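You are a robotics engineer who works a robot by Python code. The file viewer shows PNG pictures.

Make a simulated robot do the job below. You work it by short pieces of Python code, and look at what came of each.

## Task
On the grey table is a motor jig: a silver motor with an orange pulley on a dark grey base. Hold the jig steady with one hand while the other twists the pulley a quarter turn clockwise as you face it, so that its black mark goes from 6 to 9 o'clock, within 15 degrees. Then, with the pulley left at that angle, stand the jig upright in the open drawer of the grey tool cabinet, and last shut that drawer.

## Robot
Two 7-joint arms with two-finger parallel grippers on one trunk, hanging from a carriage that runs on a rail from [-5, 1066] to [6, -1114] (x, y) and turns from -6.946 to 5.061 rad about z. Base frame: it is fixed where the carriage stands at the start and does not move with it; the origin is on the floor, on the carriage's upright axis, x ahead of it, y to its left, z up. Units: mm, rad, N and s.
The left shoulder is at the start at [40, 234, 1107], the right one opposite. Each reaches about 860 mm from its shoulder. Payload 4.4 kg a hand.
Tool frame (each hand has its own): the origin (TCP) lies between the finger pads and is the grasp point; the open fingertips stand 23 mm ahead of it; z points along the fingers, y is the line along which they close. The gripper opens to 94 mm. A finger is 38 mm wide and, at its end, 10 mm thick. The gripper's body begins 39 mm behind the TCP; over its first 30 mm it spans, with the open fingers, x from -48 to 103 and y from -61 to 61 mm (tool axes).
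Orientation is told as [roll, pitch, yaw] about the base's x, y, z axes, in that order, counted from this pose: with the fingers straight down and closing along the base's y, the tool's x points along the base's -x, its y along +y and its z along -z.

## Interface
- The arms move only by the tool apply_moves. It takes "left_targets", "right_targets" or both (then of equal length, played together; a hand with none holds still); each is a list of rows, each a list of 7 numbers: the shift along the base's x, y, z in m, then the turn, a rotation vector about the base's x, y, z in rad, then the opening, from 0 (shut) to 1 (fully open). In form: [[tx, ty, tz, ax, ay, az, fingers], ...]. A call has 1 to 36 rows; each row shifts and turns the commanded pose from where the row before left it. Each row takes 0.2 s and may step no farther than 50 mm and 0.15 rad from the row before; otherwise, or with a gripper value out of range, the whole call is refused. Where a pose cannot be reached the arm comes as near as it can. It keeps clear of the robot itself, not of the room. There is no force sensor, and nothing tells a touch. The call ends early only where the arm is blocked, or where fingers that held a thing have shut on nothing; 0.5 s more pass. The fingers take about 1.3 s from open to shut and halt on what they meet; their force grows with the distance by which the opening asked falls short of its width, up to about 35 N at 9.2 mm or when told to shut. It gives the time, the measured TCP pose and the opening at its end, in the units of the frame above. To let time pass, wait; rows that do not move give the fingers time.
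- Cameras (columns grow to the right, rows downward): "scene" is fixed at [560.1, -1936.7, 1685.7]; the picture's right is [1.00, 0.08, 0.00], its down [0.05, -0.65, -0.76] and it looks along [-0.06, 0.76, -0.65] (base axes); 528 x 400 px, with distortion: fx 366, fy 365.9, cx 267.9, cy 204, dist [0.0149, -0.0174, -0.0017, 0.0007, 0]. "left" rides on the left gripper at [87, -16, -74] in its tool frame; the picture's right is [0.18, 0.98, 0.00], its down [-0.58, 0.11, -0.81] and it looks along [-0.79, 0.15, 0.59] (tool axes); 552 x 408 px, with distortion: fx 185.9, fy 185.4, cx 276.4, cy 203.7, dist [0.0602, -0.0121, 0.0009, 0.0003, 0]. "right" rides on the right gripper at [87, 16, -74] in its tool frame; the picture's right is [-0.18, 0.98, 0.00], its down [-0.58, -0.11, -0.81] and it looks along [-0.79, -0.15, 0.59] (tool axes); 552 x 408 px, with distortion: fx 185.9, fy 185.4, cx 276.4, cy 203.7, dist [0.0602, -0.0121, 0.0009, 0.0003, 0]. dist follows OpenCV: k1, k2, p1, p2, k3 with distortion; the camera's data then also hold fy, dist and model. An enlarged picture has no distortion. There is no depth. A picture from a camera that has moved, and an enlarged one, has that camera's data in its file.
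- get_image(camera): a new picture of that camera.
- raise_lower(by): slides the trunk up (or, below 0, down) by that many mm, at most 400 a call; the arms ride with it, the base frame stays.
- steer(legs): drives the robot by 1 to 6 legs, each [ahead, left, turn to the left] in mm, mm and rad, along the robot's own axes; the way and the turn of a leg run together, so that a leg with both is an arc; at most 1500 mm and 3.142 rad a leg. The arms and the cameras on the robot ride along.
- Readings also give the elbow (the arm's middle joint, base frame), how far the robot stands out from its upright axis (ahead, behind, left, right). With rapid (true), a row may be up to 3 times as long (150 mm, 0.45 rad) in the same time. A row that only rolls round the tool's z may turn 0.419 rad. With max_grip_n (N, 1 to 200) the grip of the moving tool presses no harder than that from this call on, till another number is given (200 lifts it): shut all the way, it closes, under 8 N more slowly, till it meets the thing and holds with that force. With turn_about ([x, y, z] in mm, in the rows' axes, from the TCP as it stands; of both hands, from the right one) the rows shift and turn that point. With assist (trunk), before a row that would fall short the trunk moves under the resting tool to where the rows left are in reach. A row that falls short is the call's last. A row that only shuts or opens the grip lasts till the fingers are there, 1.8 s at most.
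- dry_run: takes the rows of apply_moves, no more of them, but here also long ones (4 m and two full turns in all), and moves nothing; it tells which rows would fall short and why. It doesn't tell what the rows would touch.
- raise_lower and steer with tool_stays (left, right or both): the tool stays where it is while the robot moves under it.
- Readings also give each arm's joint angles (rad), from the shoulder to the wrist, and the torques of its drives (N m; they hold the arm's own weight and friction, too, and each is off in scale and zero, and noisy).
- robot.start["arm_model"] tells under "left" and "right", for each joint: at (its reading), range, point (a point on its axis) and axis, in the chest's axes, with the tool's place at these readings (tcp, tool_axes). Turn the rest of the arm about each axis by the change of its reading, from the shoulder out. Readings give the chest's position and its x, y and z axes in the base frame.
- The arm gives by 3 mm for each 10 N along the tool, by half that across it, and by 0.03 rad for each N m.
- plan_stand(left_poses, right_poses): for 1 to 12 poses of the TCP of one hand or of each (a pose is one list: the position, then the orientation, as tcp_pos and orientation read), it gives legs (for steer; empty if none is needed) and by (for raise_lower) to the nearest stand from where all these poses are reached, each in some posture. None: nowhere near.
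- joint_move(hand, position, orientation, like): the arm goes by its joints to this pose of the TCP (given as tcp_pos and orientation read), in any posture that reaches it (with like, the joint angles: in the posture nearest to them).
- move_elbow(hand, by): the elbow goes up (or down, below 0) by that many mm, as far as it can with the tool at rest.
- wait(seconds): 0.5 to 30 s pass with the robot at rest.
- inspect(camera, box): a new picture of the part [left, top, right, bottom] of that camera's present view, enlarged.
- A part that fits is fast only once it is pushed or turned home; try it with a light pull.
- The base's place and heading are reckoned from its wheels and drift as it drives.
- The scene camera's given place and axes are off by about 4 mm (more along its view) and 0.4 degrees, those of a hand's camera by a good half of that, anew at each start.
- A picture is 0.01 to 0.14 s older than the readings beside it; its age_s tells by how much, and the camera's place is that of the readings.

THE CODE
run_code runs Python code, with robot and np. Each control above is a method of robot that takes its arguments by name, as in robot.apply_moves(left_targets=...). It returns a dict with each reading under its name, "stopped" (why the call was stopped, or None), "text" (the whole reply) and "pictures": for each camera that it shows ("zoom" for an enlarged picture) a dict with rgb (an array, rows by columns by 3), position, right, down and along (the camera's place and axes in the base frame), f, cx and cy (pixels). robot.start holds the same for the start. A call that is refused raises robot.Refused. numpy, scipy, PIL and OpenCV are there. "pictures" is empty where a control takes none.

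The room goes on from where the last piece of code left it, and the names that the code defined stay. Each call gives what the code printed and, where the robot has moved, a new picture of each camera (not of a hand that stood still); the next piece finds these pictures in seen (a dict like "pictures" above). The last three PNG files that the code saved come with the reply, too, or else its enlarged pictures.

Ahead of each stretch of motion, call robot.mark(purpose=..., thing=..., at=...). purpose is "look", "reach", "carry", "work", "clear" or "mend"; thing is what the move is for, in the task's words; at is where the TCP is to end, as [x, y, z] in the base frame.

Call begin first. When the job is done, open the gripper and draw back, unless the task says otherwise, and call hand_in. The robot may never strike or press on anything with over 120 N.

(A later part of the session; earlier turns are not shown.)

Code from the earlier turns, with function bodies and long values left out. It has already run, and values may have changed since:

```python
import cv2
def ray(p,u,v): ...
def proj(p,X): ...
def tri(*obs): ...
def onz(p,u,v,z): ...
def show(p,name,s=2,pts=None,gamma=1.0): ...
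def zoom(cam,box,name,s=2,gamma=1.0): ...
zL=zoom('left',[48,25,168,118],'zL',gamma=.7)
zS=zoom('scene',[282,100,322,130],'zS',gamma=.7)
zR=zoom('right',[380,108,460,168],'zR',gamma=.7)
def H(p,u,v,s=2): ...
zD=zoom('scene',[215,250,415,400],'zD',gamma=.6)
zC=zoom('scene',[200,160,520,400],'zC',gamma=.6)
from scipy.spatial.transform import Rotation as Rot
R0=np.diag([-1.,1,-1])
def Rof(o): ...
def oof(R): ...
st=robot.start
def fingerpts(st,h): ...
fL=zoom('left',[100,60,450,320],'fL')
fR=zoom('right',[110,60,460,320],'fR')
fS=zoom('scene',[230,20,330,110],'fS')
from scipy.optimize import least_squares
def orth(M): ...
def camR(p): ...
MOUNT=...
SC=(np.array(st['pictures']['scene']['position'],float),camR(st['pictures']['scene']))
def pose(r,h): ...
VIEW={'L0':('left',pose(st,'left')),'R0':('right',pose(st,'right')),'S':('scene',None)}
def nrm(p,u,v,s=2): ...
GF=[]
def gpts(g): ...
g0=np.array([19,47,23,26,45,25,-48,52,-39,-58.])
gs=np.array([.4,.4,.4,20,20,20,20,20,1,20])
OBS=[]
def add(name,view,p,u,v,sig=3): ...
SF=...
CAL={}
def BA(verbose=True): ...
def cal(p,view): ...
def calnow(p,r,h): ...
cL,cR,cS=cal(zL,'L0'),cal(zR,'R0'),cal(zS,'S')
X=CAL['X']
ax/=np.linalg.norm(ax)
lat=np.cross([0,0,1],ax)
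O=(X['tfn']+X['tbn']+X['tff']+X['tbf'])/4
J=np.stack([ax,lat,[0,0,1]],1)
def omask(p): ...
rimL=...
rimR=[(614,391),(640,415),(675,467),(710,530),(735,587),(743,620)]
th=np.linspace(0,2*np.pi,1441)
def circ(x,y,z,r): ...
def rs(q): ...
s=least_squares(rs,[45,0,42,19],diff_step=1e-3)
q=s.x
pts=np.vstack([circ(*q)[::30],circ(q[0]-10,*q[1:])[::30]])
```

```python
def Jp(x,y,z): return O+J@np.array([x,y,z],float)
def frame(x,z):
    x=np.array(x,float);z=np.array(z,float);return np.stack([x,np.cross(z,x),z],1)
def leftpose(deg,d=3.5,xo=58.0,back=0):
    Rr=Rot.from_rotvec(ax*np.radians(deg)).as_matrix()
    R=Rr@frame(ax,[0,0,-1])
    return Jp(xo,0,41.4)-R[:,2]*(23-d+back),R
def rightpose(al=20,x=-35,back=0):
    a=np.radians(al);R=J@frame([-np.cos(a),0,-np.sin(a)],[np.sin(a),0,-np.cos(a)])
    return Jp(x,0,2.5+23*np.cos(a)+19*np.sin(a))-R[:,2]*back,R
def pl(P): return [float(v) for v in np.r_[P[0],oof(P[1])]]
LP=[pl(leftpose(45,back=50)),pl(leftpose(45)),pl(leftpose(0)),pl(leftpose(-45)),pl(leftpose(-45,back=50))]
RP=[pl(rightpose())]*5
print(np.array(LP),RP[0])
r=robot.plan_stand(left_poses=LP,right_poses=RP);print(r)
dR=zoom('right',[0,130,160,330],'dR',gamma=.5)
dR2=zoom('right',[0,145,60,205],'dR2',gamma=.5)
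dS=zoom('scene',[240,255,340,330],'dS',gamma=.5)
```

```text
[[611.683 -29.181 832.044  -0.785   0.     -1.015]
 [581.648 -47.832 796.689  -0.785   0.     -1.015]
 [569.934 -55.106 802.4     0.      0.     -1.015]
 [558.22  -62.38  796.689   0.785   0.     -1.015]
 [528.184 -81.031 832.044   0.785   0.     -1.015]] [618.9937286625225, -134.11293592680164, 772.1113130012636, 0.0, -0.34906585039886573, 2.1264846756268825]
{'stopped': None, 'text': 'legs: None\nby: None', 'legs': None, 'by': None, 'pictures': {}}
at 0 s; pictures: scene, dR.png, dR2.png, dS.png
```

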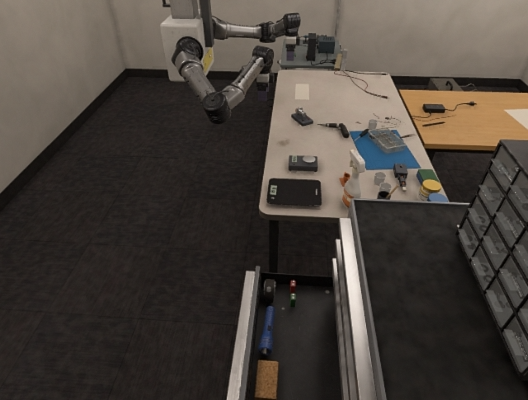

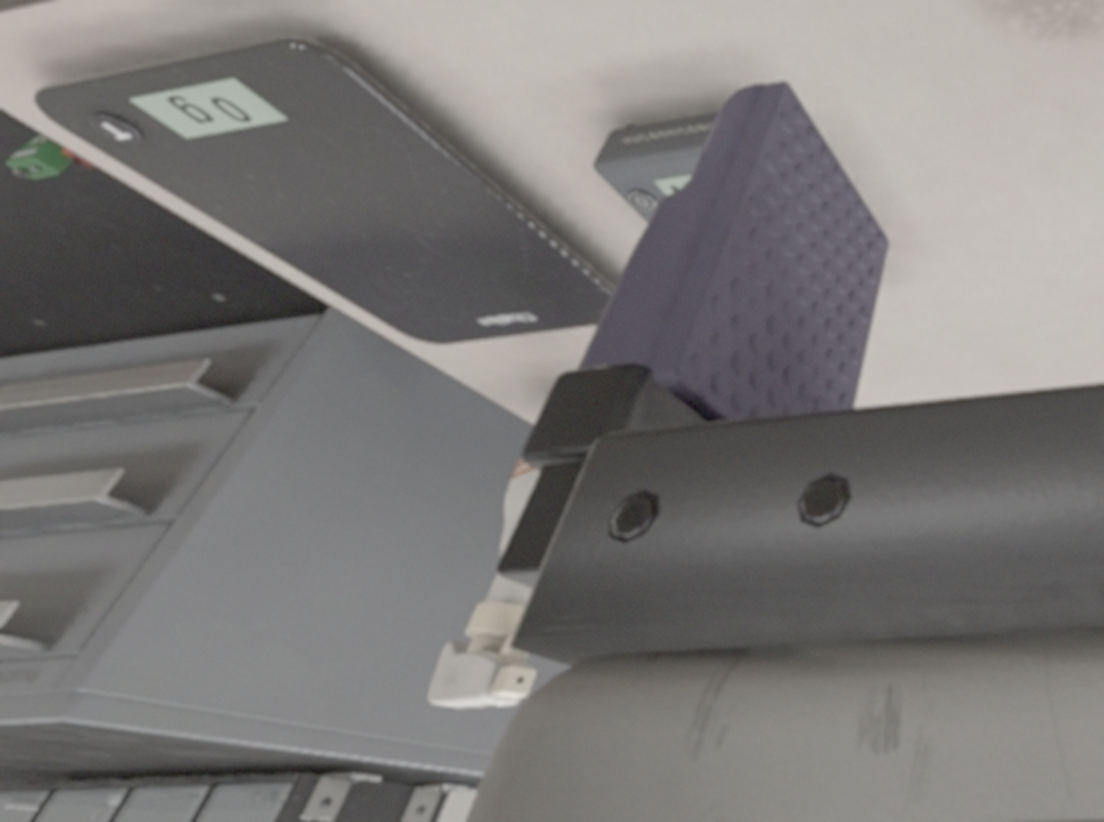

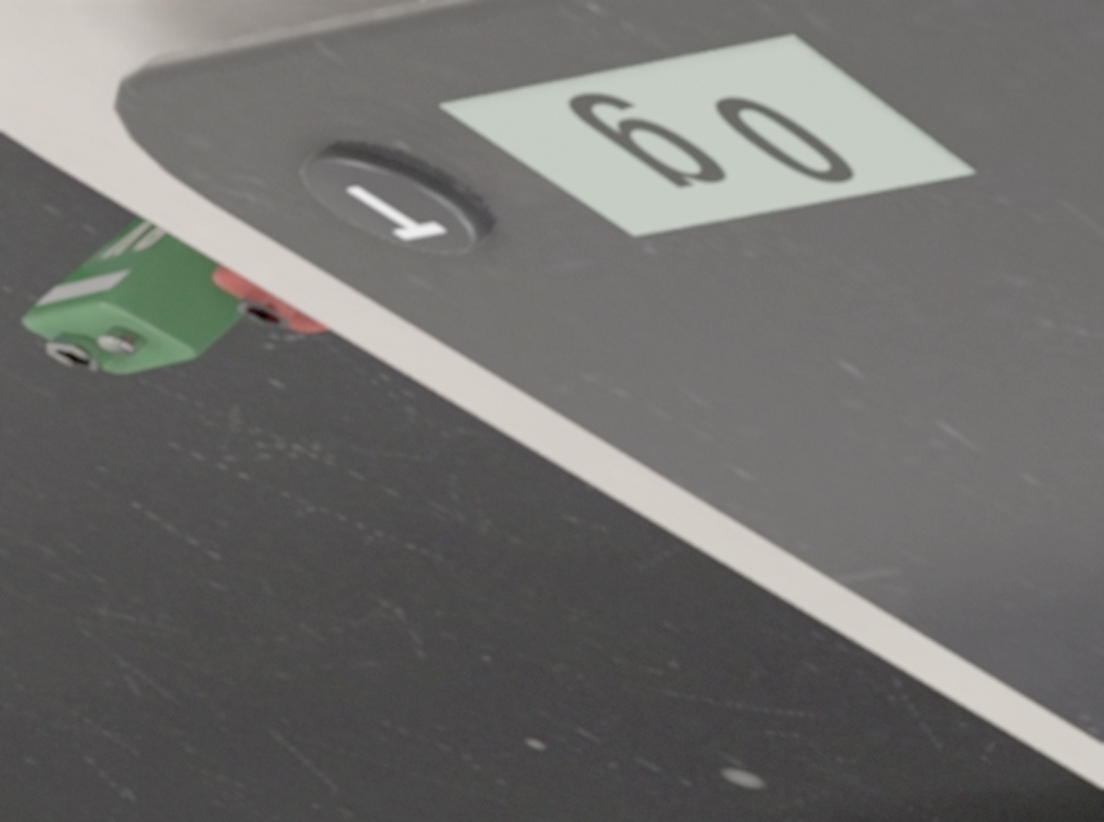

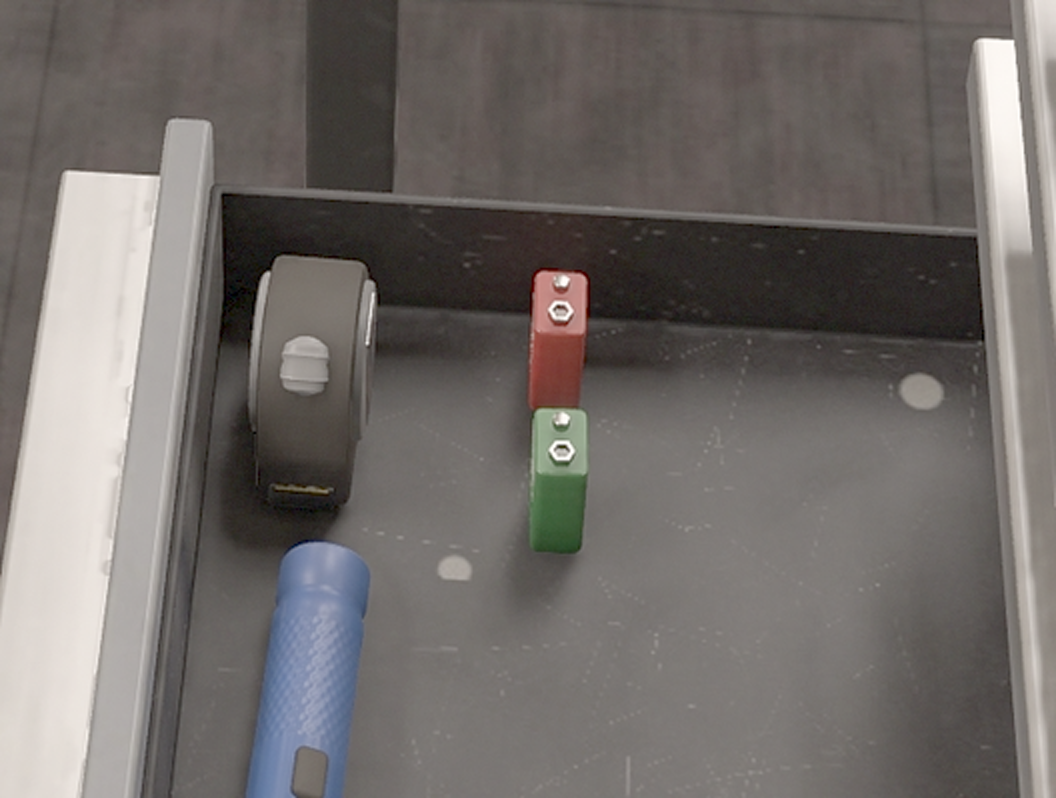

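```python
cdR,cdR2,cdS,czC,czD=cal(dR,'R0'),cal(dR2,'R0'),cal(dS,'S'),cal(zC,'S'),cal(zD,'S')
print('green',tri(H(cdR2,72,356),H(cdS,562,451)))
print('red',tri(H(cdR2,262,314),H(cdS,561,311)))
print('h3',tri(H(cdR,193,384),H(czC,441,327)))
print('h2',tri(H(cdR,103,497),H(czC,450,264)))
print('h1',tri(H(cdR,0,630),H(czC,461,195)))
print('top',tri(H(cdR,62,722),H(czC,503,129)))
def ps(**k):
    r=robot.plan_stand(**k);return r['legs'],r['by']
print('L',ps(left_poses=LP));print('R',ps(right_poses=RP[:1]))
for i in range(5): print(i,ps(left_poses=[LP[i]]),ps(left_poses=[LP[i]],right_poses=RP[:1]))
for al,x in((25,-42),(30,-45),(35,-48)):
    print(al,ps(right_poses=[pl(rightpose(al,x))]),ps(left_poses=LP,right_poses=[pl(rightpose(al,x))]*5))
```

```text
green (array([  586.3, -1171.8,   618.6]), [0.8, 0.8])
red (array([  584.5, -1115.2,   618.7]), [0.8, 0.8])
h3 (array([  715.5, -1088.4,   738.3]), [1.6, 1.6])
h2 (array([  714.2, -1088.1,   831.2]), [1.1, 1.1])
h1 (array([  713.9, -1086.1,   921.3]), [1.0, 1.0])
top (array([  750. , -1044.9,   970.2]), [0.6, 0.6])
L ([[0.0, 0.0, -0.524]], -100.0)
R ([[0.0, 0.0, 0.262]], -100.0)
0 ([[0.4, -70.4, 0.0], [0.0, 0.0, -0.524]], -100.0) (None, None)
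1 ([[0.0, 0.0, -0.524]], -100.0) ([[0.4, -70.0, 0.0]], -200.0)
2 ([[0.0, 0.0, -0.262]], 0.0) ([[0.4, -70.4, 0.0]], -100.0)
3 ([], -100.0) ([[0.4, -70.4, 0.0], [0.0, 0.0, 0.262]], -200.0)
4 ([], 0.0) ([[0.4, -70.0, 0.0], [0.0, 0.0, 0.262]], -100.0)
25 ([[0.0, 0.0, 0.262]], -100.0) (None, None)
30 ([[0.0, 0.0, 0.524]], 0.0) (None, None)
35 ([[0.0, 0.0, 0.524]], 0.0) (None, None)
at 0 s; pictures: scene
```

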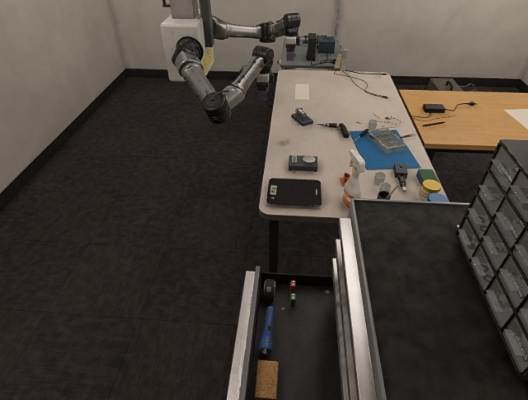

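```python
AM=st['arm_model']
def fk(h,q):
    m=AM[h];R=np.eye(3);t=np.zeros(3);pts=[]
    for i in range(7):
        a=np.array(m['axis'][i]);a=a/np.linalg.norm(a);p=np.array(m['point'][i])
        pts.append(R@p+t)
        Ri=cv2.Rodrigues(a*(q[i]-m['at'][i]))[0]
        t=t+R@(p-Ri@p);R=R@Ri
    return R@np.array(m['tcp'])+t,R@orth(np.array(m['tool_axes']).T),np.array(pts)
def ik(h,P,stand,q0=None):
    y,hd,z=stand;Rc=Rot.from_euler('z',hd).as_matrix();c=np.array([0,y,z])
    p=Rc.T@(P[0]-c);R=Rc.T@P[1]
    rg=np.array(AM[h]['range']);mid=rg.mean(1);hw=(rg[:,1]-rg[:,0])/2
    q0=np.clip(AM[h]['at'] if q0 is None else q0,rg[:,0]+.02,rg[:,1]-.02)
    def f(q):
        t,Rq,_=fk(h,q)
        return np.r_[t-p,300*cv2.Rodrigues(Rq@R.T)[0].ravel(),.5*((q-mid)/hw)**5,.1*(q-q0)]
    s=least_squares(f,q0,bounds=(rg[:,0],rg[:,1]),max_nfev=60)
    return s.x,np.linalg.norm(s.fun[:6]),np.min(hw-abs(s.x-mid)),(Rc@fk(h,s.x)[2][3]+c)
for stand in[(-70,0,907),(-100,0,907),(-100,-.1,907),(-100,-.1,950),(-50,-.15,950),(-100,-.1,1000),(-150,0,950),(0,-.2,950)]:
    print(stand)
    for h,Pp in(('right',rightpose(15,-38)),('right',rightpose(20,-35)),('left',leftpose(45)),('left',leftpose(0)),('left',leftpose(-45))):
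        q_,e,m,el=ik(h,Pp,stand);print('  ',h,q_.round(2),round(e,1),round(m,2),el.round())
```

```text
(-70, 0, 907)
   right [ 1.54  0.33 -1.46  1.18  1.76 -1.58 -1.27] 0.0 0.43 [ 405. -395.  901.]
   right [ 1.57  0.34 -1.52  1.16  1.89 -1.52 -1.3 ] 0.0 0.48 [ 404. -398.  910.]
   left [ 1.52  0.19 -1.44  0.91  2.23 -1.83 -0.17] 0.0 0.18 [414. 203. 893.]
   left [ 1.73  0.25 -1.65  1.4   1.73 -1.56  0.13] 0.0 0.45 [406. 228. 964.]
   left [ 1.84  0.14 -1.88  1.7   1.13 -1.67  0.54] 0.0 0.34 [404. 187. 999.]
(-100, 0, 907)
   right [ 1.54  0.26 -1.45  1.14  1.75 -1.58 -1.24] 0.0 0.43 [ 410. -400.  900.]
   right [ 1.57  0.27 -1.52  1.12  1.88 -1.52 -1.28] 0.0 0.49 [ 409. -404.  909.]
   left [ 1.55  0.25 -1.5   0.96  2.28 -1.82 -0.2 ] 0.0 0.19 [410. 199. 901.]
   left [ 1.74  0.33 -1.66  1.45  1.73 -1.55  0.1 ] 0.0 0.45 [400. 225. 965.]
   left [ 1.83  0.22 -1.86  1.77  1.09 -1.69  0.52] 0.0 0.32 [402. 189. 992.]
(-100, -0.1, 907)
   right [ 1.56  0.09 -1.48  0.98  1.77 -1.58 -1.34] 0.0 0.43 [ 390. -379.  907.]
   right [ 1.58  0.1  -1.54  0.95  1.9  -1.54 -1.37] 0.0 0.47 [ 390. -381.  913.]
   left [ 1.38  0.39 -1.17  1.12  2.07 -1.9  -0.03] 0.0 0.1 [426. 211. 852.]
   left [ 1.73  0.47 -1.65  1.56  1.72 -1.57  0.17] 0.0 0.44 [420. 235. 961.]
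   left [ 1.85  0.34 -1.89  1.86  1.1  -1.72  0.58] 0.0 0.29 [423. 191. 996.]
(-100, -0.1, 950)
   right [ 1.51  0.09 -1.51  0.98  1.74 -1.52 -1.35] 0.0 0.49 [ 389. -379.  928.]
   right [ 1.48  0.1  -1.47  0.95  1.79 -1.53 -1.38] 0.0 0.48 [ 389. -380.  920.]
   left [ 1.32  0.4  -1.19  1.11  2.03 -1.86 -0.08] 0.0 0.14 [422. 211. 873.]
   left [ 1.39  0.45 -1.26  1.58  1.4  -1.8   0.17] 0.0 0.21 [422. 228. 896.]
   left [ 1.76  0.33 -1.91  1.85  1.02 -1.71  0.62] 0.0 0.3 [ 430.  188. 1009.]
(-50, -0.15, 950)
   right [ 1.51  0.12 -1.51  0.97  1.75 -1.54 -1.43] 0.0 0.46 [ 373. -357.  928.]
   right [ 1.49  0.12 -1.49  0.94  1.81 -1.54 -1.46] 0.0 0.46 [ 373. -358.  924.]
   left [ 1.3   0.36 -1.15  1.12  2.   -1.83 -0.02] 0.0 0.18 [437. 228. 867.]
   left [ 1.41  0.4  -1.29  1.54  1.41 -1.78  0.24] 0.0 0.23 [442. 239. 901.]
   left [ 1.45  0.31 -1.54  1.78  0.77 -2.    0.44] 0.0 0.01 [447. 204. 908.]
(-100, -0.1, 1000)
   right [ 1.42  0.08 -1.51  0.95  1.68 -1.47 -1.38] 0.0 0.49 [ 387. -375.  947.]
   right [ 1.4   0.09 -1.47  0.92  1.73 -1.48 -1.42] 0.0 0.49 [ 385. -375.  940.]
   left [ 1.29  0.39 -1.27  1.08  2.02 -1.79 -0.17] 0.0 0.22 [419. 210. 909.]
   left [ 1.3   0.44 -1.27  1.57  1.32 -1.75  0.15] 0.0 0.26 [415. 229. 914.]
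   left [ 1.66  0.33 -1.93  1.83  0.92 -1.7   0.64] 0.0 0.31 [ 434.  185. 1020.]
(-150, 0, 950)
   right [ 1.48  0.14 -1.47  1.04  1.7  -1.52 -1.24] 0.0 0.49 [ 414. -406.  921.]
   right [ 1.46  0.15 -1.43  1.02  1.74 -1.51 -1.26] 0.0 0.49 [ 413. -408.  913.]
   left [ 1.47  0.35 -1.47  1.    2.2  -1.83 -0.27] 0.0 0.18 [401. 184. 915.]
   left [ 1.41  0.43 -1.29  1.54  1.42 -1.77  0.06] 0.0 0.23 [391. 211. 903.]
   left [ 1.73  0.35 -1.87  1.86  0.95 -1.68  0.52] 0.0 0.33 [398. 186. 998.]
(0, -0.2, 950)
   right [ 1.51  0.13 -1.52  0.93  1.76 -1.56 -1.53] 0.0 0.45 [ 356. -330.  930.]
   right [ 1.51  0.13 -1.51  0.9   1.84 -1.57 -1.56] 0.0 0.44 [ 357. -329.  928.]
   left [ 1.33  0.34 -1.19  1.1   2.03 -1.76  0.02] 0.0 0.24 [453. 246. 873.]
   left [ 1.44  0.35 -1.33  1.49  1.43 -1.75  0.3 ] 0.0 0.25 [459. 248. 910.]
   left [ 1.72  0.2  -1.87  1.7   1.07 -1.79  0.66] 0.0 0.22 [457. 193. 997.]
at 0 s; pictures: none, as the robot has not moved
```

```python
cfL=cal(fL,'L0')
tip=tri(H(cS,935,648),H(cfL,27,196));print(tip,(tip[0]-O)@J)
for stand in[(-70,-.1,990),(-70,-.1,950),(-70,-.14,970),(-40,-.17,970),(0,-.2,970),(-110,-.08,970)]:
    print(stand)
    for h,Pp in(('right',rightpose(20,-35,70)),('right',rightpose(20,-35)),('left',leftpose(45,back=22)),('left',leftpose(45)),('left',leftpose(-45))):
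        q_,e,m,el=ik(h,Pp,stand,q0=[1.5,.3,-1.55,1.2,1.8,-1.6,0 if h=='left' else -1.3]);print('  ',h,q_.round(2),round(e,1),round(m,2),el.round())
```

```text
(array([ 683. , -153.3,  746.3]), [0.3, 0.3]) [-85.065 -44.254   4.8  ]
(-70, -0.1, 990)
   right [ 1.55  0.17 -1.52  0.94  1.88 -1.56 -1.46] 0.0 0.45 [ 385. -378.  984.]
   right [ 1.44  0.16 -1.51  0.98  1.79 -1.47 -1.43] 0.0 0.53 [ 383. -372.  942.]
   left [ 1.35  0.32 -1.3   0.98  2.06 -1.81 -0.17] 0.0 0.2 [428. 214. 919.]
   left [ 1.41  0.35 -1.49  1.05  2.19 -1.69 -0.2 ] 0.0 0.32 [429. 223. 934.]
   left [ 1.73  0.23 -1.99  1.77  1.02 -1.65  0.68] 0.0 0.36 [ 436.  179. 1036.]
(-70, -0.1, 950)
   right [ 1.58  0.17 -1.45  0.93  1.85 -1.63 -1.44] 0.0 0.37 [ 386. -376.  958.]
   right [ 1.52  0.17 -1.56  1.    1.87 -1.49 -1.41] 0.0 0.52 [ 386. -376.  933.]
   left [ 1.45  0.34 -1.37  1.    2.17 -1.81 -0.15] 0.0 0.2 [432. 219. 911.]
   left [ 1.38  0.35 -1.3   1.07  2.1  -1.79 -0.1 ] 0.0 0.21 [429. 222. 890.]
   left [ 1.8   0.24 -1.96  1.79  1.09 -1.66  0.65] 0.0 0.34 [ 431.  183. 1024.]
(-70, -0.14, 970)
   right [ 1.58  0.1  -1.51  0.86  1.89 -1.59 -1.49] 0.0 0.41 [ 378. -365.  975.]
   right [ 1.49  0.09 -1.55  0.92  1.84 -1.49 -1.46] 0.0 0.49 [ 377. -364.  939.]
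   left [ 1.37  0.4  -1.29  1.06  2.1  -1.8  -0.12] 0.0 0.2 [437. 224. 908.]
   left [ 1.41  0.42 -1.44  1.12  2.19 -1.7  -0.14] 0.0 0.31 [437. 232. 918.]
   left [ 1.76  0.28 -1.97  1.81  1.05 -1.68  0.69] 0.0 0.33 [ 443.  182. 1028.]
(-40, -0.17, 970)
   right [ 1.57  0.1  -1.5   0.83  1.87 -1.62 -1.55] 0.0 0.39 [ 369. -348.  973.]
   right [ 1.52  0.1  -1.63  0.91  1.92 -1.47 -1.52] 0.0 0.5 [ 368. -348.  950.]
   left [ 1.29  0.36 -1.11  1.06  1.96 -1.86 -0.04] 0.0 0.15 [442. 227. 884.]
   left [ 1.26  0.36 -1.12  1.12  1.95 -1.82 -0.02] 0.0 0.19 [439. 231. 871.]
   left [ 1.77  0.24 -1.98  1.77  1.09 -1.68  0.71] 0.0 0.33 [ 450.  181. 1032.]
(0, -0.2, 970)
   right [ 1.58  0.12 -1.52  0.8   1.89 -1.64 -1.62] 0.0 0.37 [ 358. -325.  976.]
   right [ 1.47  0.13 -1.51  0.89  1.81 -1.55 -1.58] 0.0 0.46 [ 356. -327.  935.]
   left [ 1.31  0.32 -1.14  1.03  1.97 -1.82 -0.02] 0.0 0.19 [452. 239. 887.]
   left [ 1.27  0.32 -1.14  1.09  1.96 -1.78  0.01] 0.0 0.23 [449. 242. 875.]
   left [ 1.78  0.16 -2.    1.69  1.14 -1.67  0.73] 0.0 0.33 [ 453.  180. 1036.]
(-110, -0.08, 970)
   right [ 1.57  0.12 -1.49  0.91  1.86 -1.58 -1.4 ] 0.0 0.43 [ 394. -390.  971.]
   right [ 1.48  0.11 -1.53  0.96  1.82 -1.47 -1.38] 0.0 0.51 [ 393. -386.  936.]
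   left [ 1.44  0.39 -1.44  1.01  2.19 -1.8  -0.23] 0.0 0.21 [422. 206. 929.]
   left [ 1.32  0.39 -1.24  1.08  2.03 -1.84 -0.14] 0.0 0.17 [416. 206. 891.]
   left [ 1.75  0.32 -1.96  1.85  1.   -1.66  0.63] 0.0 0.34 [ 425.  182. 1024.]
at 0 s; pictures: none, as the robot has not moved
```

```python
robot.mark(purpose='reach',thing='motor jig',at=[float(v) for v in rightpose()[0]])
r=robot.steer(legs=[[3.5,-70,-0.095]]);print(r['stopped'])
r=robot.raise_lower(by=-120);print(r['text'])
last=r
```

```text
None
time_s: 4.0
left_tcp_pos: [530.3, 25.0, 895.8]
left_orientation: [0.0, 0.001, -0.096]
left_gripper_width: 93.9
left_joint angles: [1.33, 0.534, -1.033, 1.775, 1.436, -2.011, 1.154]
left_joint torques: [18.63, -1.33, 10.37, 3.14, 0.02, 0.03, 0.35]
left_elbow: [407.3, 297.0, 923.7]
right_tcp_pos: [379.8, -404.6, 862.9]
right_orientation: [0.0, -0.001, -0.096]
right_gripper_width: 94.0
right_joint angles: [1.0, 1.007, -0.738, 2.203, 1.518, -2.011, 1.058]
right_joint torques: [13.86, 6.0, 6.37, 1.14, -0.07, 0.17, -0.1]
right_elbow: [184.7, -628.8, 887.1]
trunk travel left (down, up): [-124.0, 646.0]
robot x, y, heading: [-0.7, -70.6, -0.098]
stands out: [570.0, 94.0, 481.0, 621.0]
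chest position: [1.2, -70.5, 987.4]
chest axes: [[0.9956, -0.0936, 0.0003], [0.0936, 0.9956, 0.0], [-0.0003, 0.0001, 1.0]]
at 4 s; pictures: scene, right, left
```

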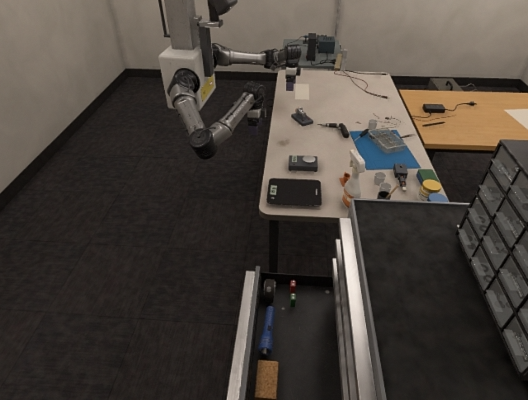

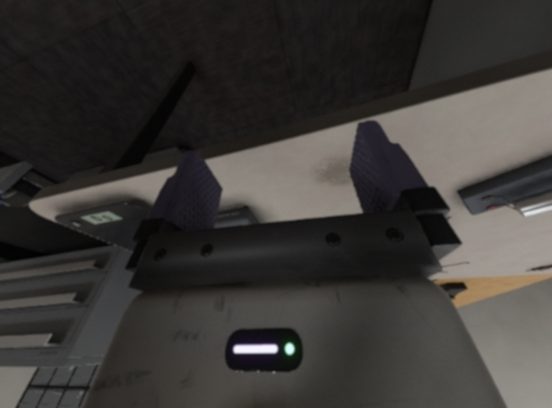

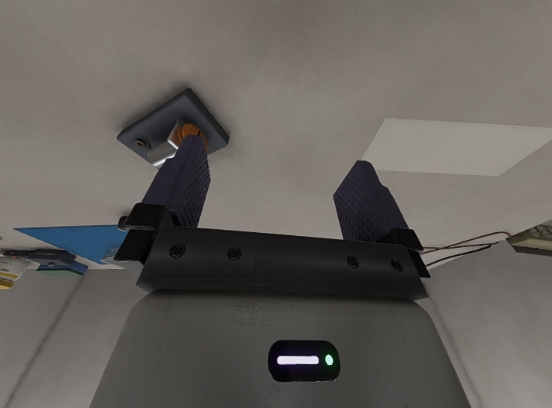

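```python
def jigpts():
    b=[Jp(x,y,z) for x in(-59,59) for y in(-34.2,34.2) for z in(.5,18)]+[Jp(34.4,y,60.3) for y in(-19,19)]+[Jp(-36,y,22.5) for y in(-18.2,18.2)]
    return np.vstack([b,circ(46.6,0,41.4,17.05)[::60]])
l1=zoom('left',[105,75,245,180],'l1');show(calnow(l1,last,'left'),'l1',2,jigpts(),.7);r1=last
def path(P0,ways,g0,g1,vmax=38,wmax=.125,nmin=3):
    """smooth eased path through waypoints (cubic spline in position, slerp in turn); gives list of poses"""
    from scipy.interpolate import PchipInterpolator
    from scipy.spatial.transform import Slerp
    W=[P0]+ways
    c=[0]
    for a,b in zip(W,W[1:]): c.append(c[-1]+max(np.linalg.norm(b[0]-a[0])/vmax,Rot.from_matrix(b[1]@a[1].T).magnitude()/wmax,1e-3))
    c=np.array(c);n=max(nmin,int(np.ceil(c[-1]))+2)
    w=np.ones(n);w[0]=w[-1]=.3
    if n>3: w[1]=w[-2]=.7
    s=np.clip(np.cumsum(w)/w.sum(),0,1)
    p=PchipInterpolator(c/c[-1],np.array([a[0] for a in W]))(s)
    R=Slerp(c/c[-1],Rot.from_matrix([a[1] for a in W]))(s).as_matrix()
    return [(p[i],R[i],g0+(g1-g0)*s[i]) for i in range(n)]
def rows(P0,L):
    out=[];p,R=P0[:2]
    for a in L:
        out.append([float(v) for v in np.r_[(a[0]-p)/1000,Rot.from_matrix(a[1]@R.T).as_rotvec(),np.clip(a[2]/94,0,1)]]);p,R=a[:2]
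    return out
CMD={h:pose(last,h) for h in('left','right')}
Rpre=rightpose(20,-35,55);Lpre=leftpose(45,xo=66,back=20)
pr=path(CMD['right'],[(np.array([590,-215,858.]),Rot.from_rotvec(.8*Rot.from_matrix(Rpre[1]@CMD['right'][1].T).as_rotvec()).as_matrix()@CMD['right'][1]),Rpre],94,94)
pL=path(CMD['left'],[Lpre],44,44,nmin=len(pr))
print(len(pr),len(pL))
print(robot.dry_run(left_targets=rows(CMD['left'],pL),right_targets=rows(CMD['right'],pr))['text'])
tw=[leftpose(45)+(44,)]+[leftpose(a)+(34,) for a in np.linspace(45,-45,7)[1:]]
print(robot.dry_run(left_targets=rows(CMD['left'],pL+[pL[-1]]+tw),right_targets=rows(CMD['right'],pr+[rightpose()+(70,)]*8))['text'])
```

```text
20 20
every row is in reach
every row is in reach
at 4 s; pictures: scene, l1.png
```

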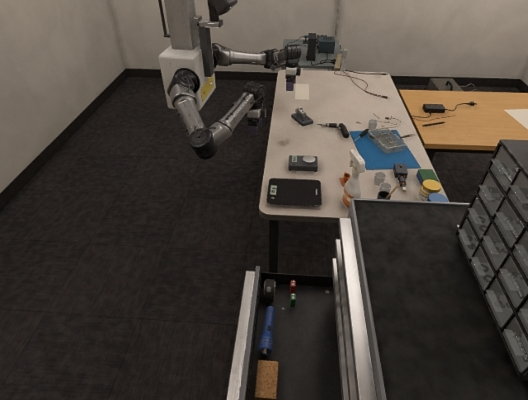

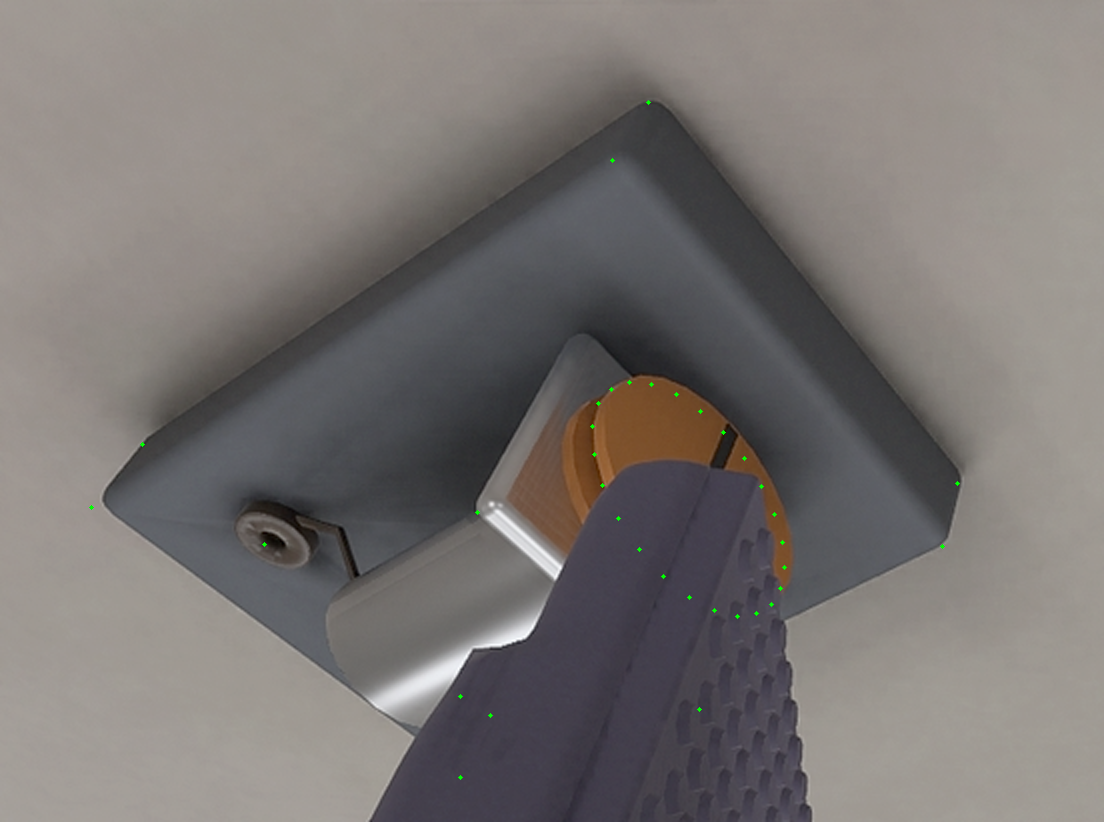

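```python
def go(left=None,right=None,**k):
    global last
    a={}
    if left: a['left_targets']=rows(CMD['left'],left)
    if right: a['right_targets']=rows(CMD['right'],right)
    last=robot.apply_moves(**a,**k)
    print('stopped:',last['stopped'],'t',last['time_s'])
    for h,L in(('left',left),('right',right)):
        if L: CMD[h]=L[-1][:2]
        p,R=pose(last,h)
        print(h,p,last[h+'_orientation'],'w',last[h+'_gripper_width'],'err',(p-CMD[h][0]).round(1),Rot.from_matrix(R@CMD[h][1].T).as_rotvec().round(3),'\n   q',last[h+'_joint angles'],'tq',last[h+'_joint torques'],'el',last[h+'_elbow'])
    print(last['chest position'])
    if last['stopped']: print(last['text'])
Lpre=leftpose(45,xo=70,back=22)
pL=path(CMD['left'],[Lpre],94,42,nmin=len(pr))
robot.mark(purpose='reach',thing='motor jig',at=[float(v) for v in Rpre[0]])
go(left=pL,right=pr)
r2=last
l2=zoom('left',[190,110,370,245],'l2');show(calnow(l2,last,'left'),'l2',2,jigpts(),.7)
rr2=zoom('right',[170,70,410,250],'rr2');show(calnow(rr2,last,'right'),'rr2',2,jigpts(),.7)
```

```text
stopped: None t 8.4
left [587.5 -29.1 811.2] [-0.785, -0.002, -1.012] w 41.6 err [-1.   0.3 -1. ] [-0.001 -0.001  0.003] 
   q [1.283, 0.339, -1.15, 1.047, 1.958, -1.869, -0.12] tq [22.74, -2.49, 9.46, 3.9, 0.77, -0.16, 0.39] el [419.7, 220.9, 895.8]
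right [ 628.3 -150.5  822.9] [0.001, -0.347, 2.129] w 94.0 err [-0.6 -0.4 -0.9] [-0.002 -0.     0.003] 
   q [1.368, 0.15, -1.157, 0.972, 1.534, -1.723, -1.419] tq [26.24, -0.97, 6.33, 3.14, 0.41, 0.07, -0.05] el [382.6, -368.1, 924.5]
[1.0, -69.0, 988.0]
at 8 s; pictures: scene, right, left, l2.png, rr2.png
```

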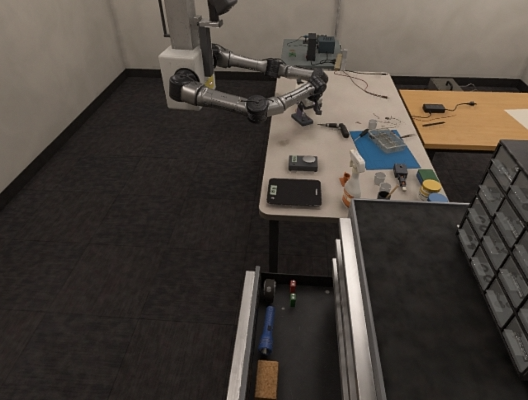

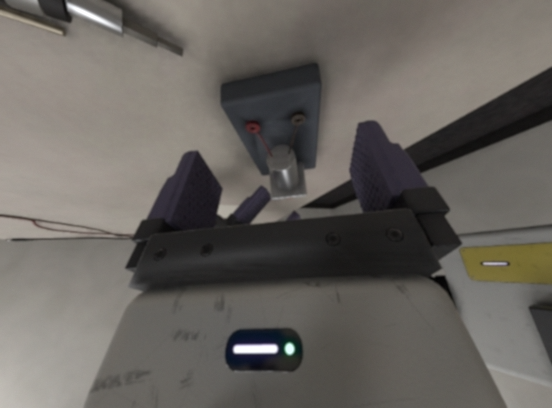

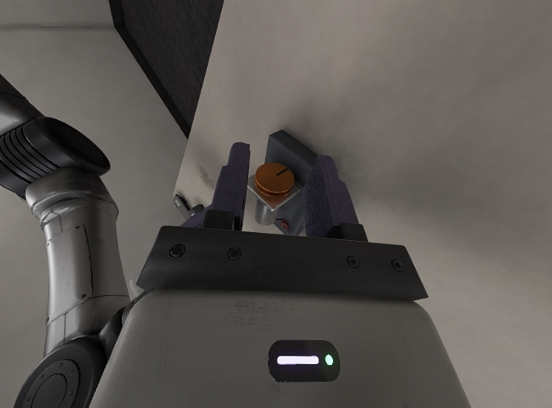

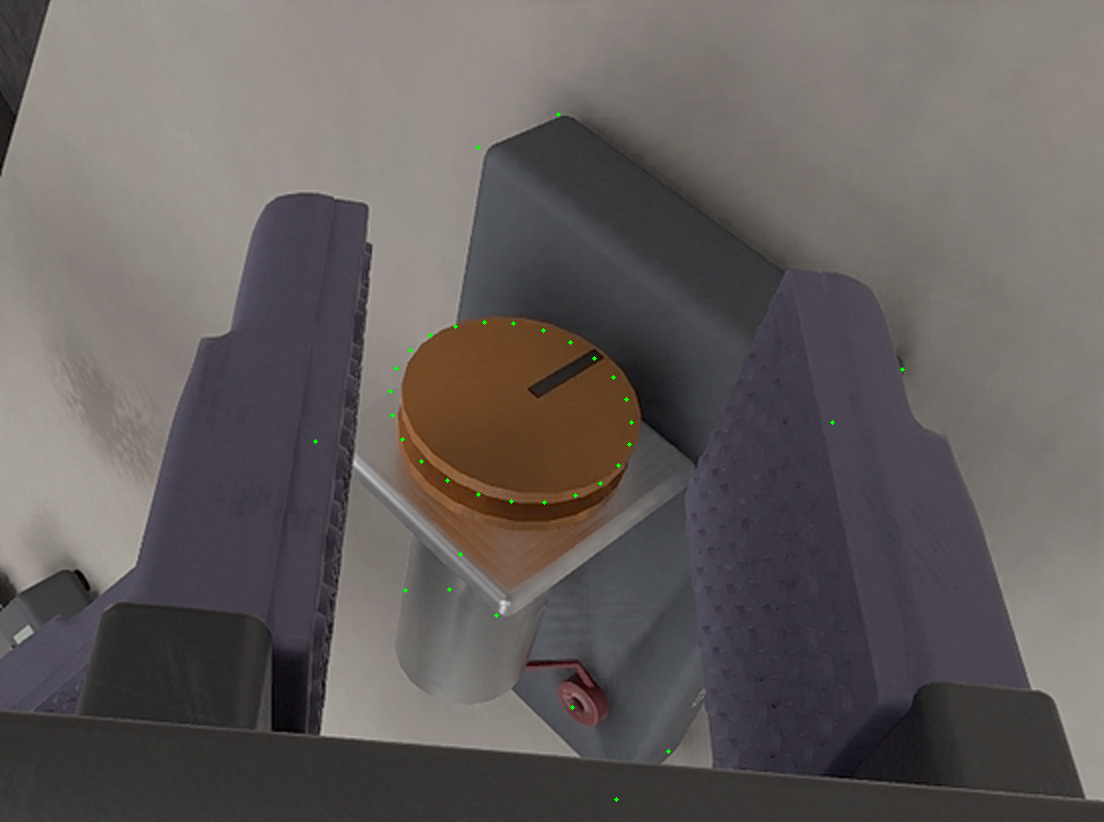

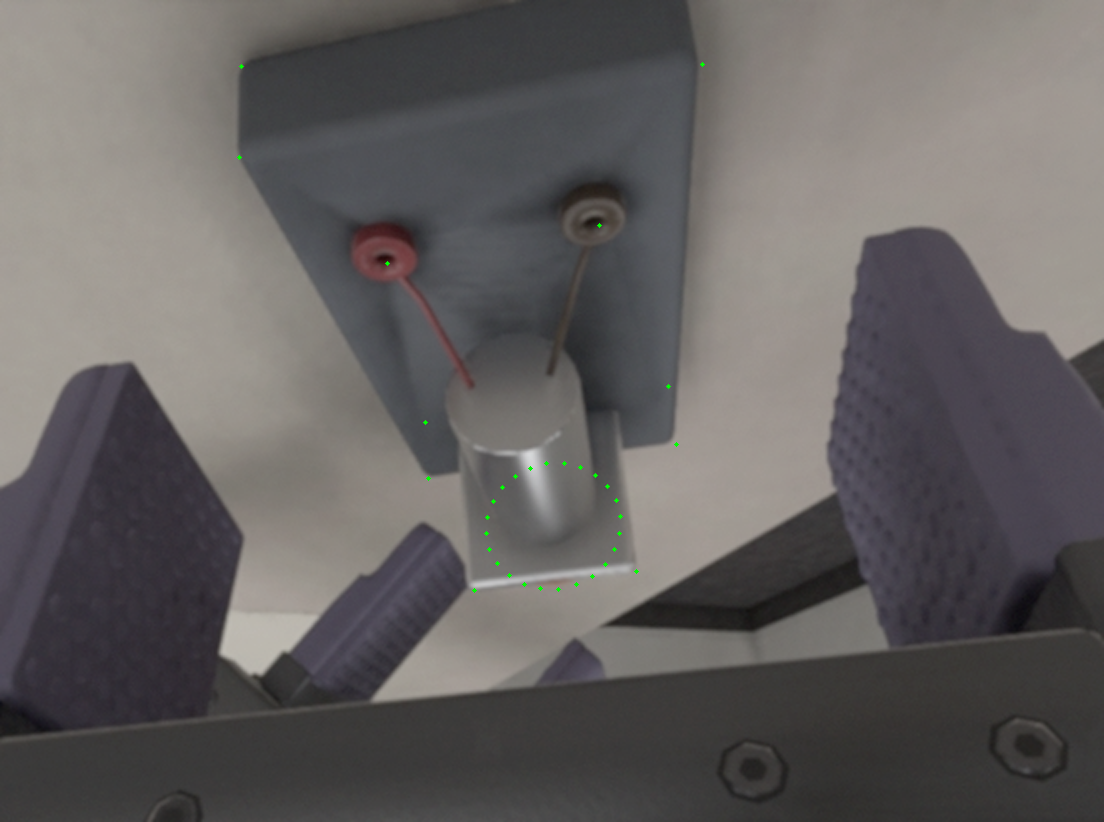

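```python
VIEW['L1']=('left',pose(r1,'left'));VIEW['L2']=('left',pose(r2,'left'));VIEW['R2']=('right',pose(r2,'right'))
for o in[('tfn','L1',l1,616,158,8),('bfn','L1',l1,655,98,8),('tbn','L1',l1,101,500,8),('tff','L1',l1,946,545,8),('ptn','L1',l1,487,507,5),('blk','L1',l1,271,539,3),
         ('tfn','L2',l2,486,148,8),('bfn','L2',l2,567,114,8),('ptf','L2',l2,506,608,4),('red','L2',l2,577,705,3),
         ('tbf','R2',rr2,239,154,8),('tbn','R2',rr2,697,57,8),('red','R2',rr2,385,260,3),('blk','R2',rr2,594,222,3),('tff','R2',rr2,427,477,5),('tfn','R2',rr2,673,442,5),('ptf','R2',rr2,472,586,4),('ptn','R2',rr2,632,569,4)]: add(*o)
BA(False);X=CAL['X']
ax=(X['tfn']-X['tbn'])+(X['tff']-X['tbf']);ax[2]=0;ax/=np.linalg.norm(ax);lat=np.cross([0,0,1],ax)
O=(X['tfn']+X['tbn']+X['tff']+X['tbf'])/4;O[2]-=18
J=np.stack([ax,lat,[0,0,1]],1)
print(O,np.degrees(np.arctan2(ax[1],ax[0])),CAL['M']['left'][0],CAL['M']['right'][0])
for n in X: print(n,((X[n]-O)@J).round(1))
for v in CAL['T']: print(v,(CAL['T'][v][0]-VIEW[v][1][0]).round(1))
```

```text
[ 600.716 -103.827  740.51 ] 121.86550782385389 [ 88.688 -18.68  -71.88 ] [ 83.483  14.02  -73.846]
bfn [58.8 34.2  0.7]
blk [-36.1  18.4  22.5]
pa1 [ 249.2 -102.     0.1]
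pa2 [ 447.8 -224.1    0.9]
pa3 [ 404.6 -296.5    0.6]
pa4 [ 204.6 -173.4    0.3]
ptf [ 34.3 -18.8  60.2]
ptn [34.5 19.  60.6]
red [-35.9 -18.1  22.7]
tbf [-58.7 -34.2  17.7]
tbn [-59.   34.2  17.5]
tff [ 58.8 -34.2  18.4]
tfn [58.9 34.2 18.3]
L0 [-0.1  0.2 -0.9]
R0 [ 0.1  0.3 -0. ]
L1 [ 0.2 -0.2  0.2]
L2 [-0.1 -0.1  0.3]
R2 [-0.1 -0.2  0.1]
at 8 s; pictures: none, as the robot has not moved
```

```python
Rg=rightpose(20,-33);Rg=(Rg[0]+np.array([.3,.2,.8]),Rg[1])
robot.mark(purpose='reach',thing='motor jig',at=[float(v) for v in Rg[0]])
go(right=path(CMD['right'],[Rg],94,84,vmax=22)+[Rg+(0,)])
r3=last
l3=zoom('left',[225,120,345,230],'l3');show(calnow(l3,last,'left'),'l3',2,jigpts(),.7)
rr3=zoom('right',[150,70,410,265],'rr3');show(calnow(rr3,last,'right'),'rr3',2,jigpts(),.7)
s3=zoom('scene',[265,65,345,135],'s3',gamma=.6)
```

```text
stopped: None t 10.9
left [587.6 -29.3 811.4] [-0.784, -0.003, -1.016] w 41.6 err [-0.9  0.1 -0.8] [-0.002 -0.003 -0.001] 
   q [1.283, 0.339, -1.15, 1.049, 1.96, -1.871, -0.119] tq [22.44, -2.37, 9.58, 3.82, 0.87, -0.17, 0.39] el [422.1, 222.1, 895.8]
right [ 615.9 -130.5  771.8] [-0.001, -0.345, 2.129] w 69.6 err [-2.5  1.2 -0.1] [-0.003 -0.003  0.002] 
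   q [1.302, 0.14, -1.208, 1.007, 1.515, -1.637, -1.398] tq [25.01, -0.95, 6.51, 3.58, 0.38, 0.31, -0.1] el [379.9, -362.8, 894.6]
[1.1, -70.6, 985.6]
at 11 s; pictures: scene, right, l3.png, rr3.png, s3.png
```

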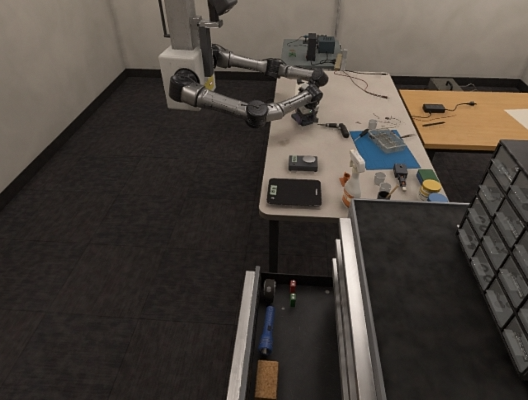

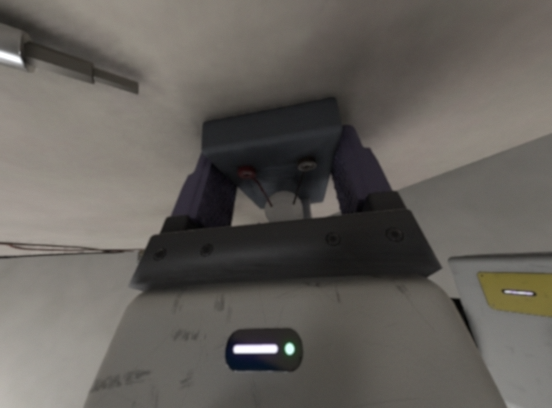

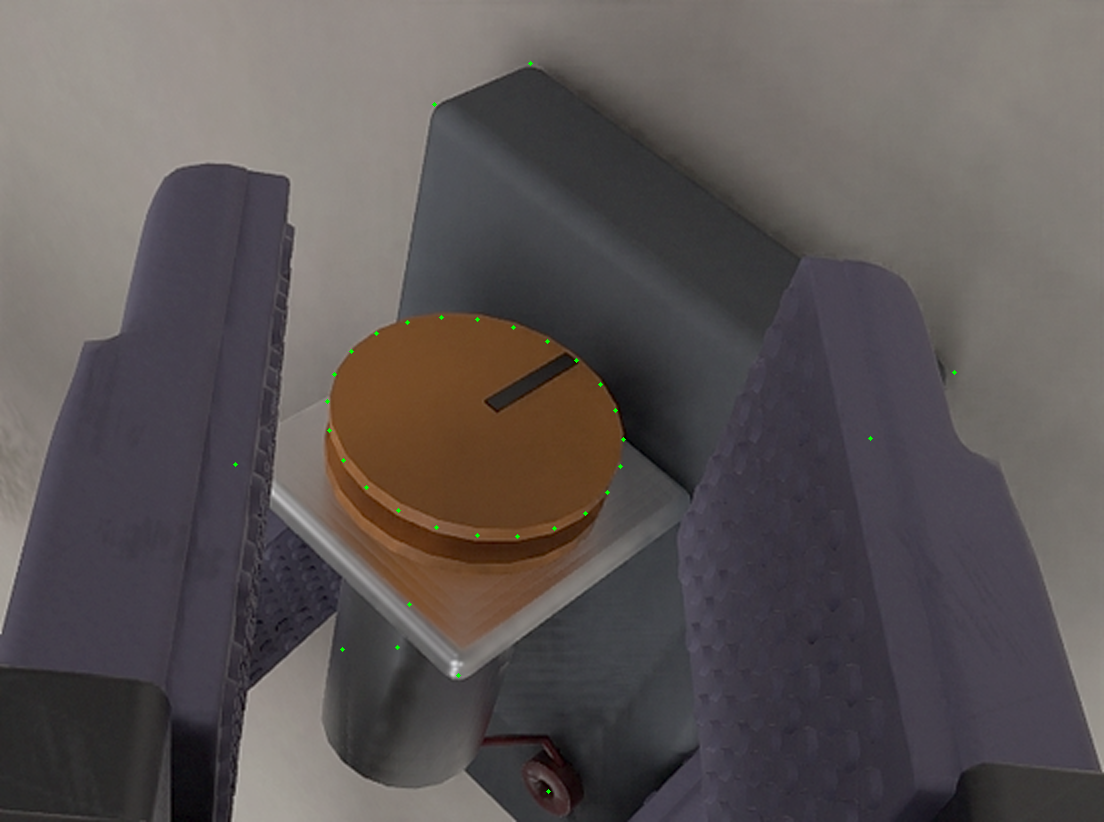

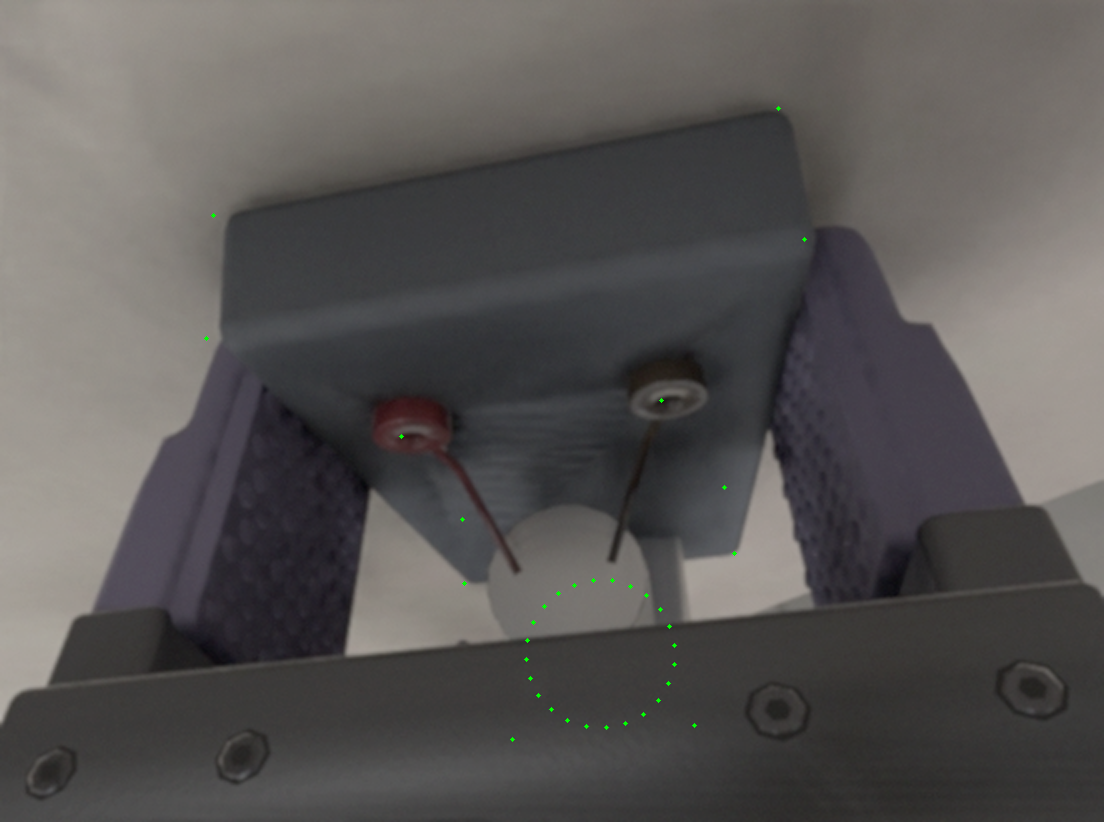

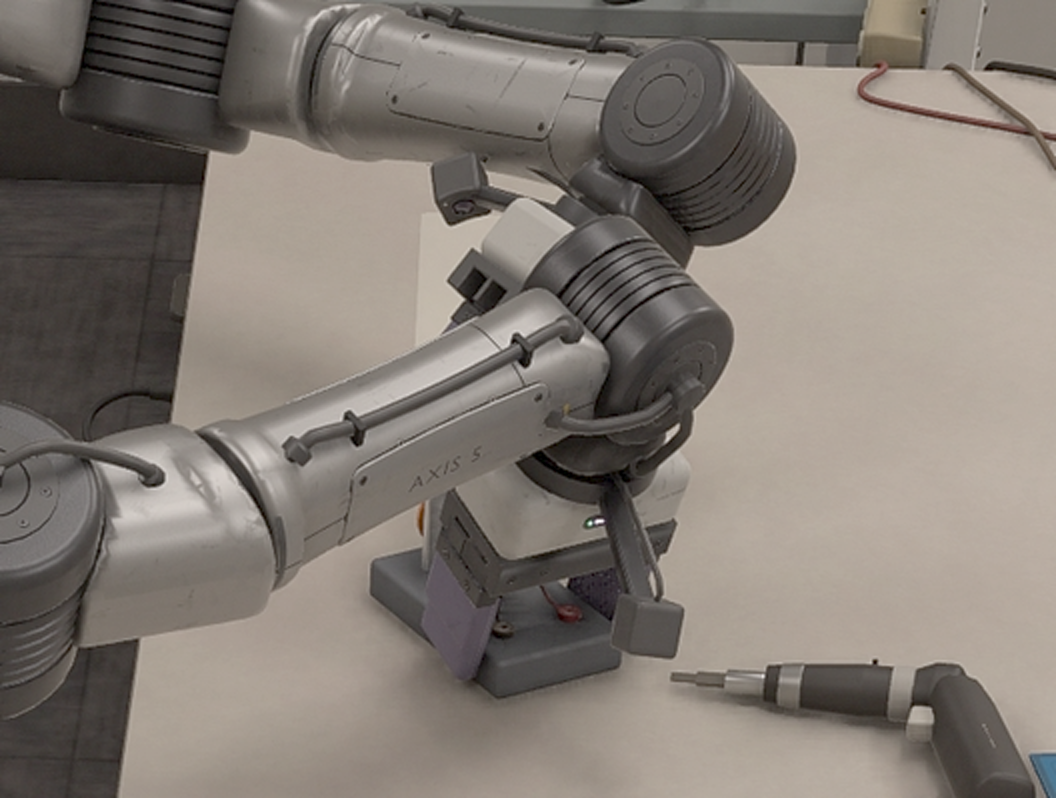

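```python
def onface(p,u,v,x=46.8):
    o,d=ray(*H(p,u,v));o=(o-O)@J;d=d@J;return o+d*(x-o[0])/d[0]
def markang(p,a,b):
    A,B=onface(p,*a),onface(p,*b);d=B-A
    return A.round(1),B.round(1),'clockwise from 6:',np.degrees(np.arctan2(-d[1],-d[2])).round(1)
print(markang(calnow(l3,r3,'left'),(491,406),(572,357)))
CMD['left']=(CMD['left'][0]+np.array([-.9,.2,-.7]),CMD['left'][1])
G=leftpose(44.5,d=3.2,xo=58.5);up=G[1][:,1]*np.sign(G[1][2,1])
Gs=(G[0]+1.8*up,G[1])
robot.mark(purpose='reach',thing='orange pulley',at=[float(v) for v in G[0]])
go(left=path(CMD['left'],[Gs],42,42,vmax=12))
r4=last
l4=zoom('left',[220,125,350,235],'l4');show(calnow(l4,last,'left'),'l4',2,jigpts(),.6)
print((pose(last,'left')[0]-O)@J,(Gs[0]-O)@J)
print(((fingerpts(last,'left')-O)@J).round(1)[[0,1,4,5]])
```

```text
(array([46.8,  0.5, 38.6]), array([46.8,  0.6, 24.6]), 'clockwise from 6:', np.float64(-0.2))
stopped: None t 12.2
left [579.2 -48.7 798.1] [-0.775, 0.001, -1.016] w 41.6 err [-1.3 -1.2  0.8] [ 0.002 -0.001 -0.001] 
   q [1.264, 0.312, -1.159, 1.065, 1.936, -1.836, -0.099] tq [21.92, -1.98, 9.85, 4.03, 0.76, -0.1, 0.41] el [419.5, 216.6, 886.9]
right [ 615.9 -130.5  771.8] [-0.001, -0.345, 2.129] w 69.6 err [-2.5  1.2 -0.1] [-0.003 -0.003  0.002] 
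   q [1.302, 0.14, -1.208, 1.007, 1.515, -1.635, -1.398] tq [25.39, -1.53, 6.11, 3.06, 0.33, -0.02, -0.03] el [379.9, -362.8, 894.6]
[1.1, -70.6, 985.6]
[ 58.178 -10.829  57.59 ] [ 58.5   -12.594  56.784]
[[ 39.2  20.1  55.7]
 [ 39.2  27.3  62.7]
 [ 39.2  -9.6  26.6]
 [ 39.2 -16.7  19.6]]
at 12 s; pictures: scene, left, l4.png
```

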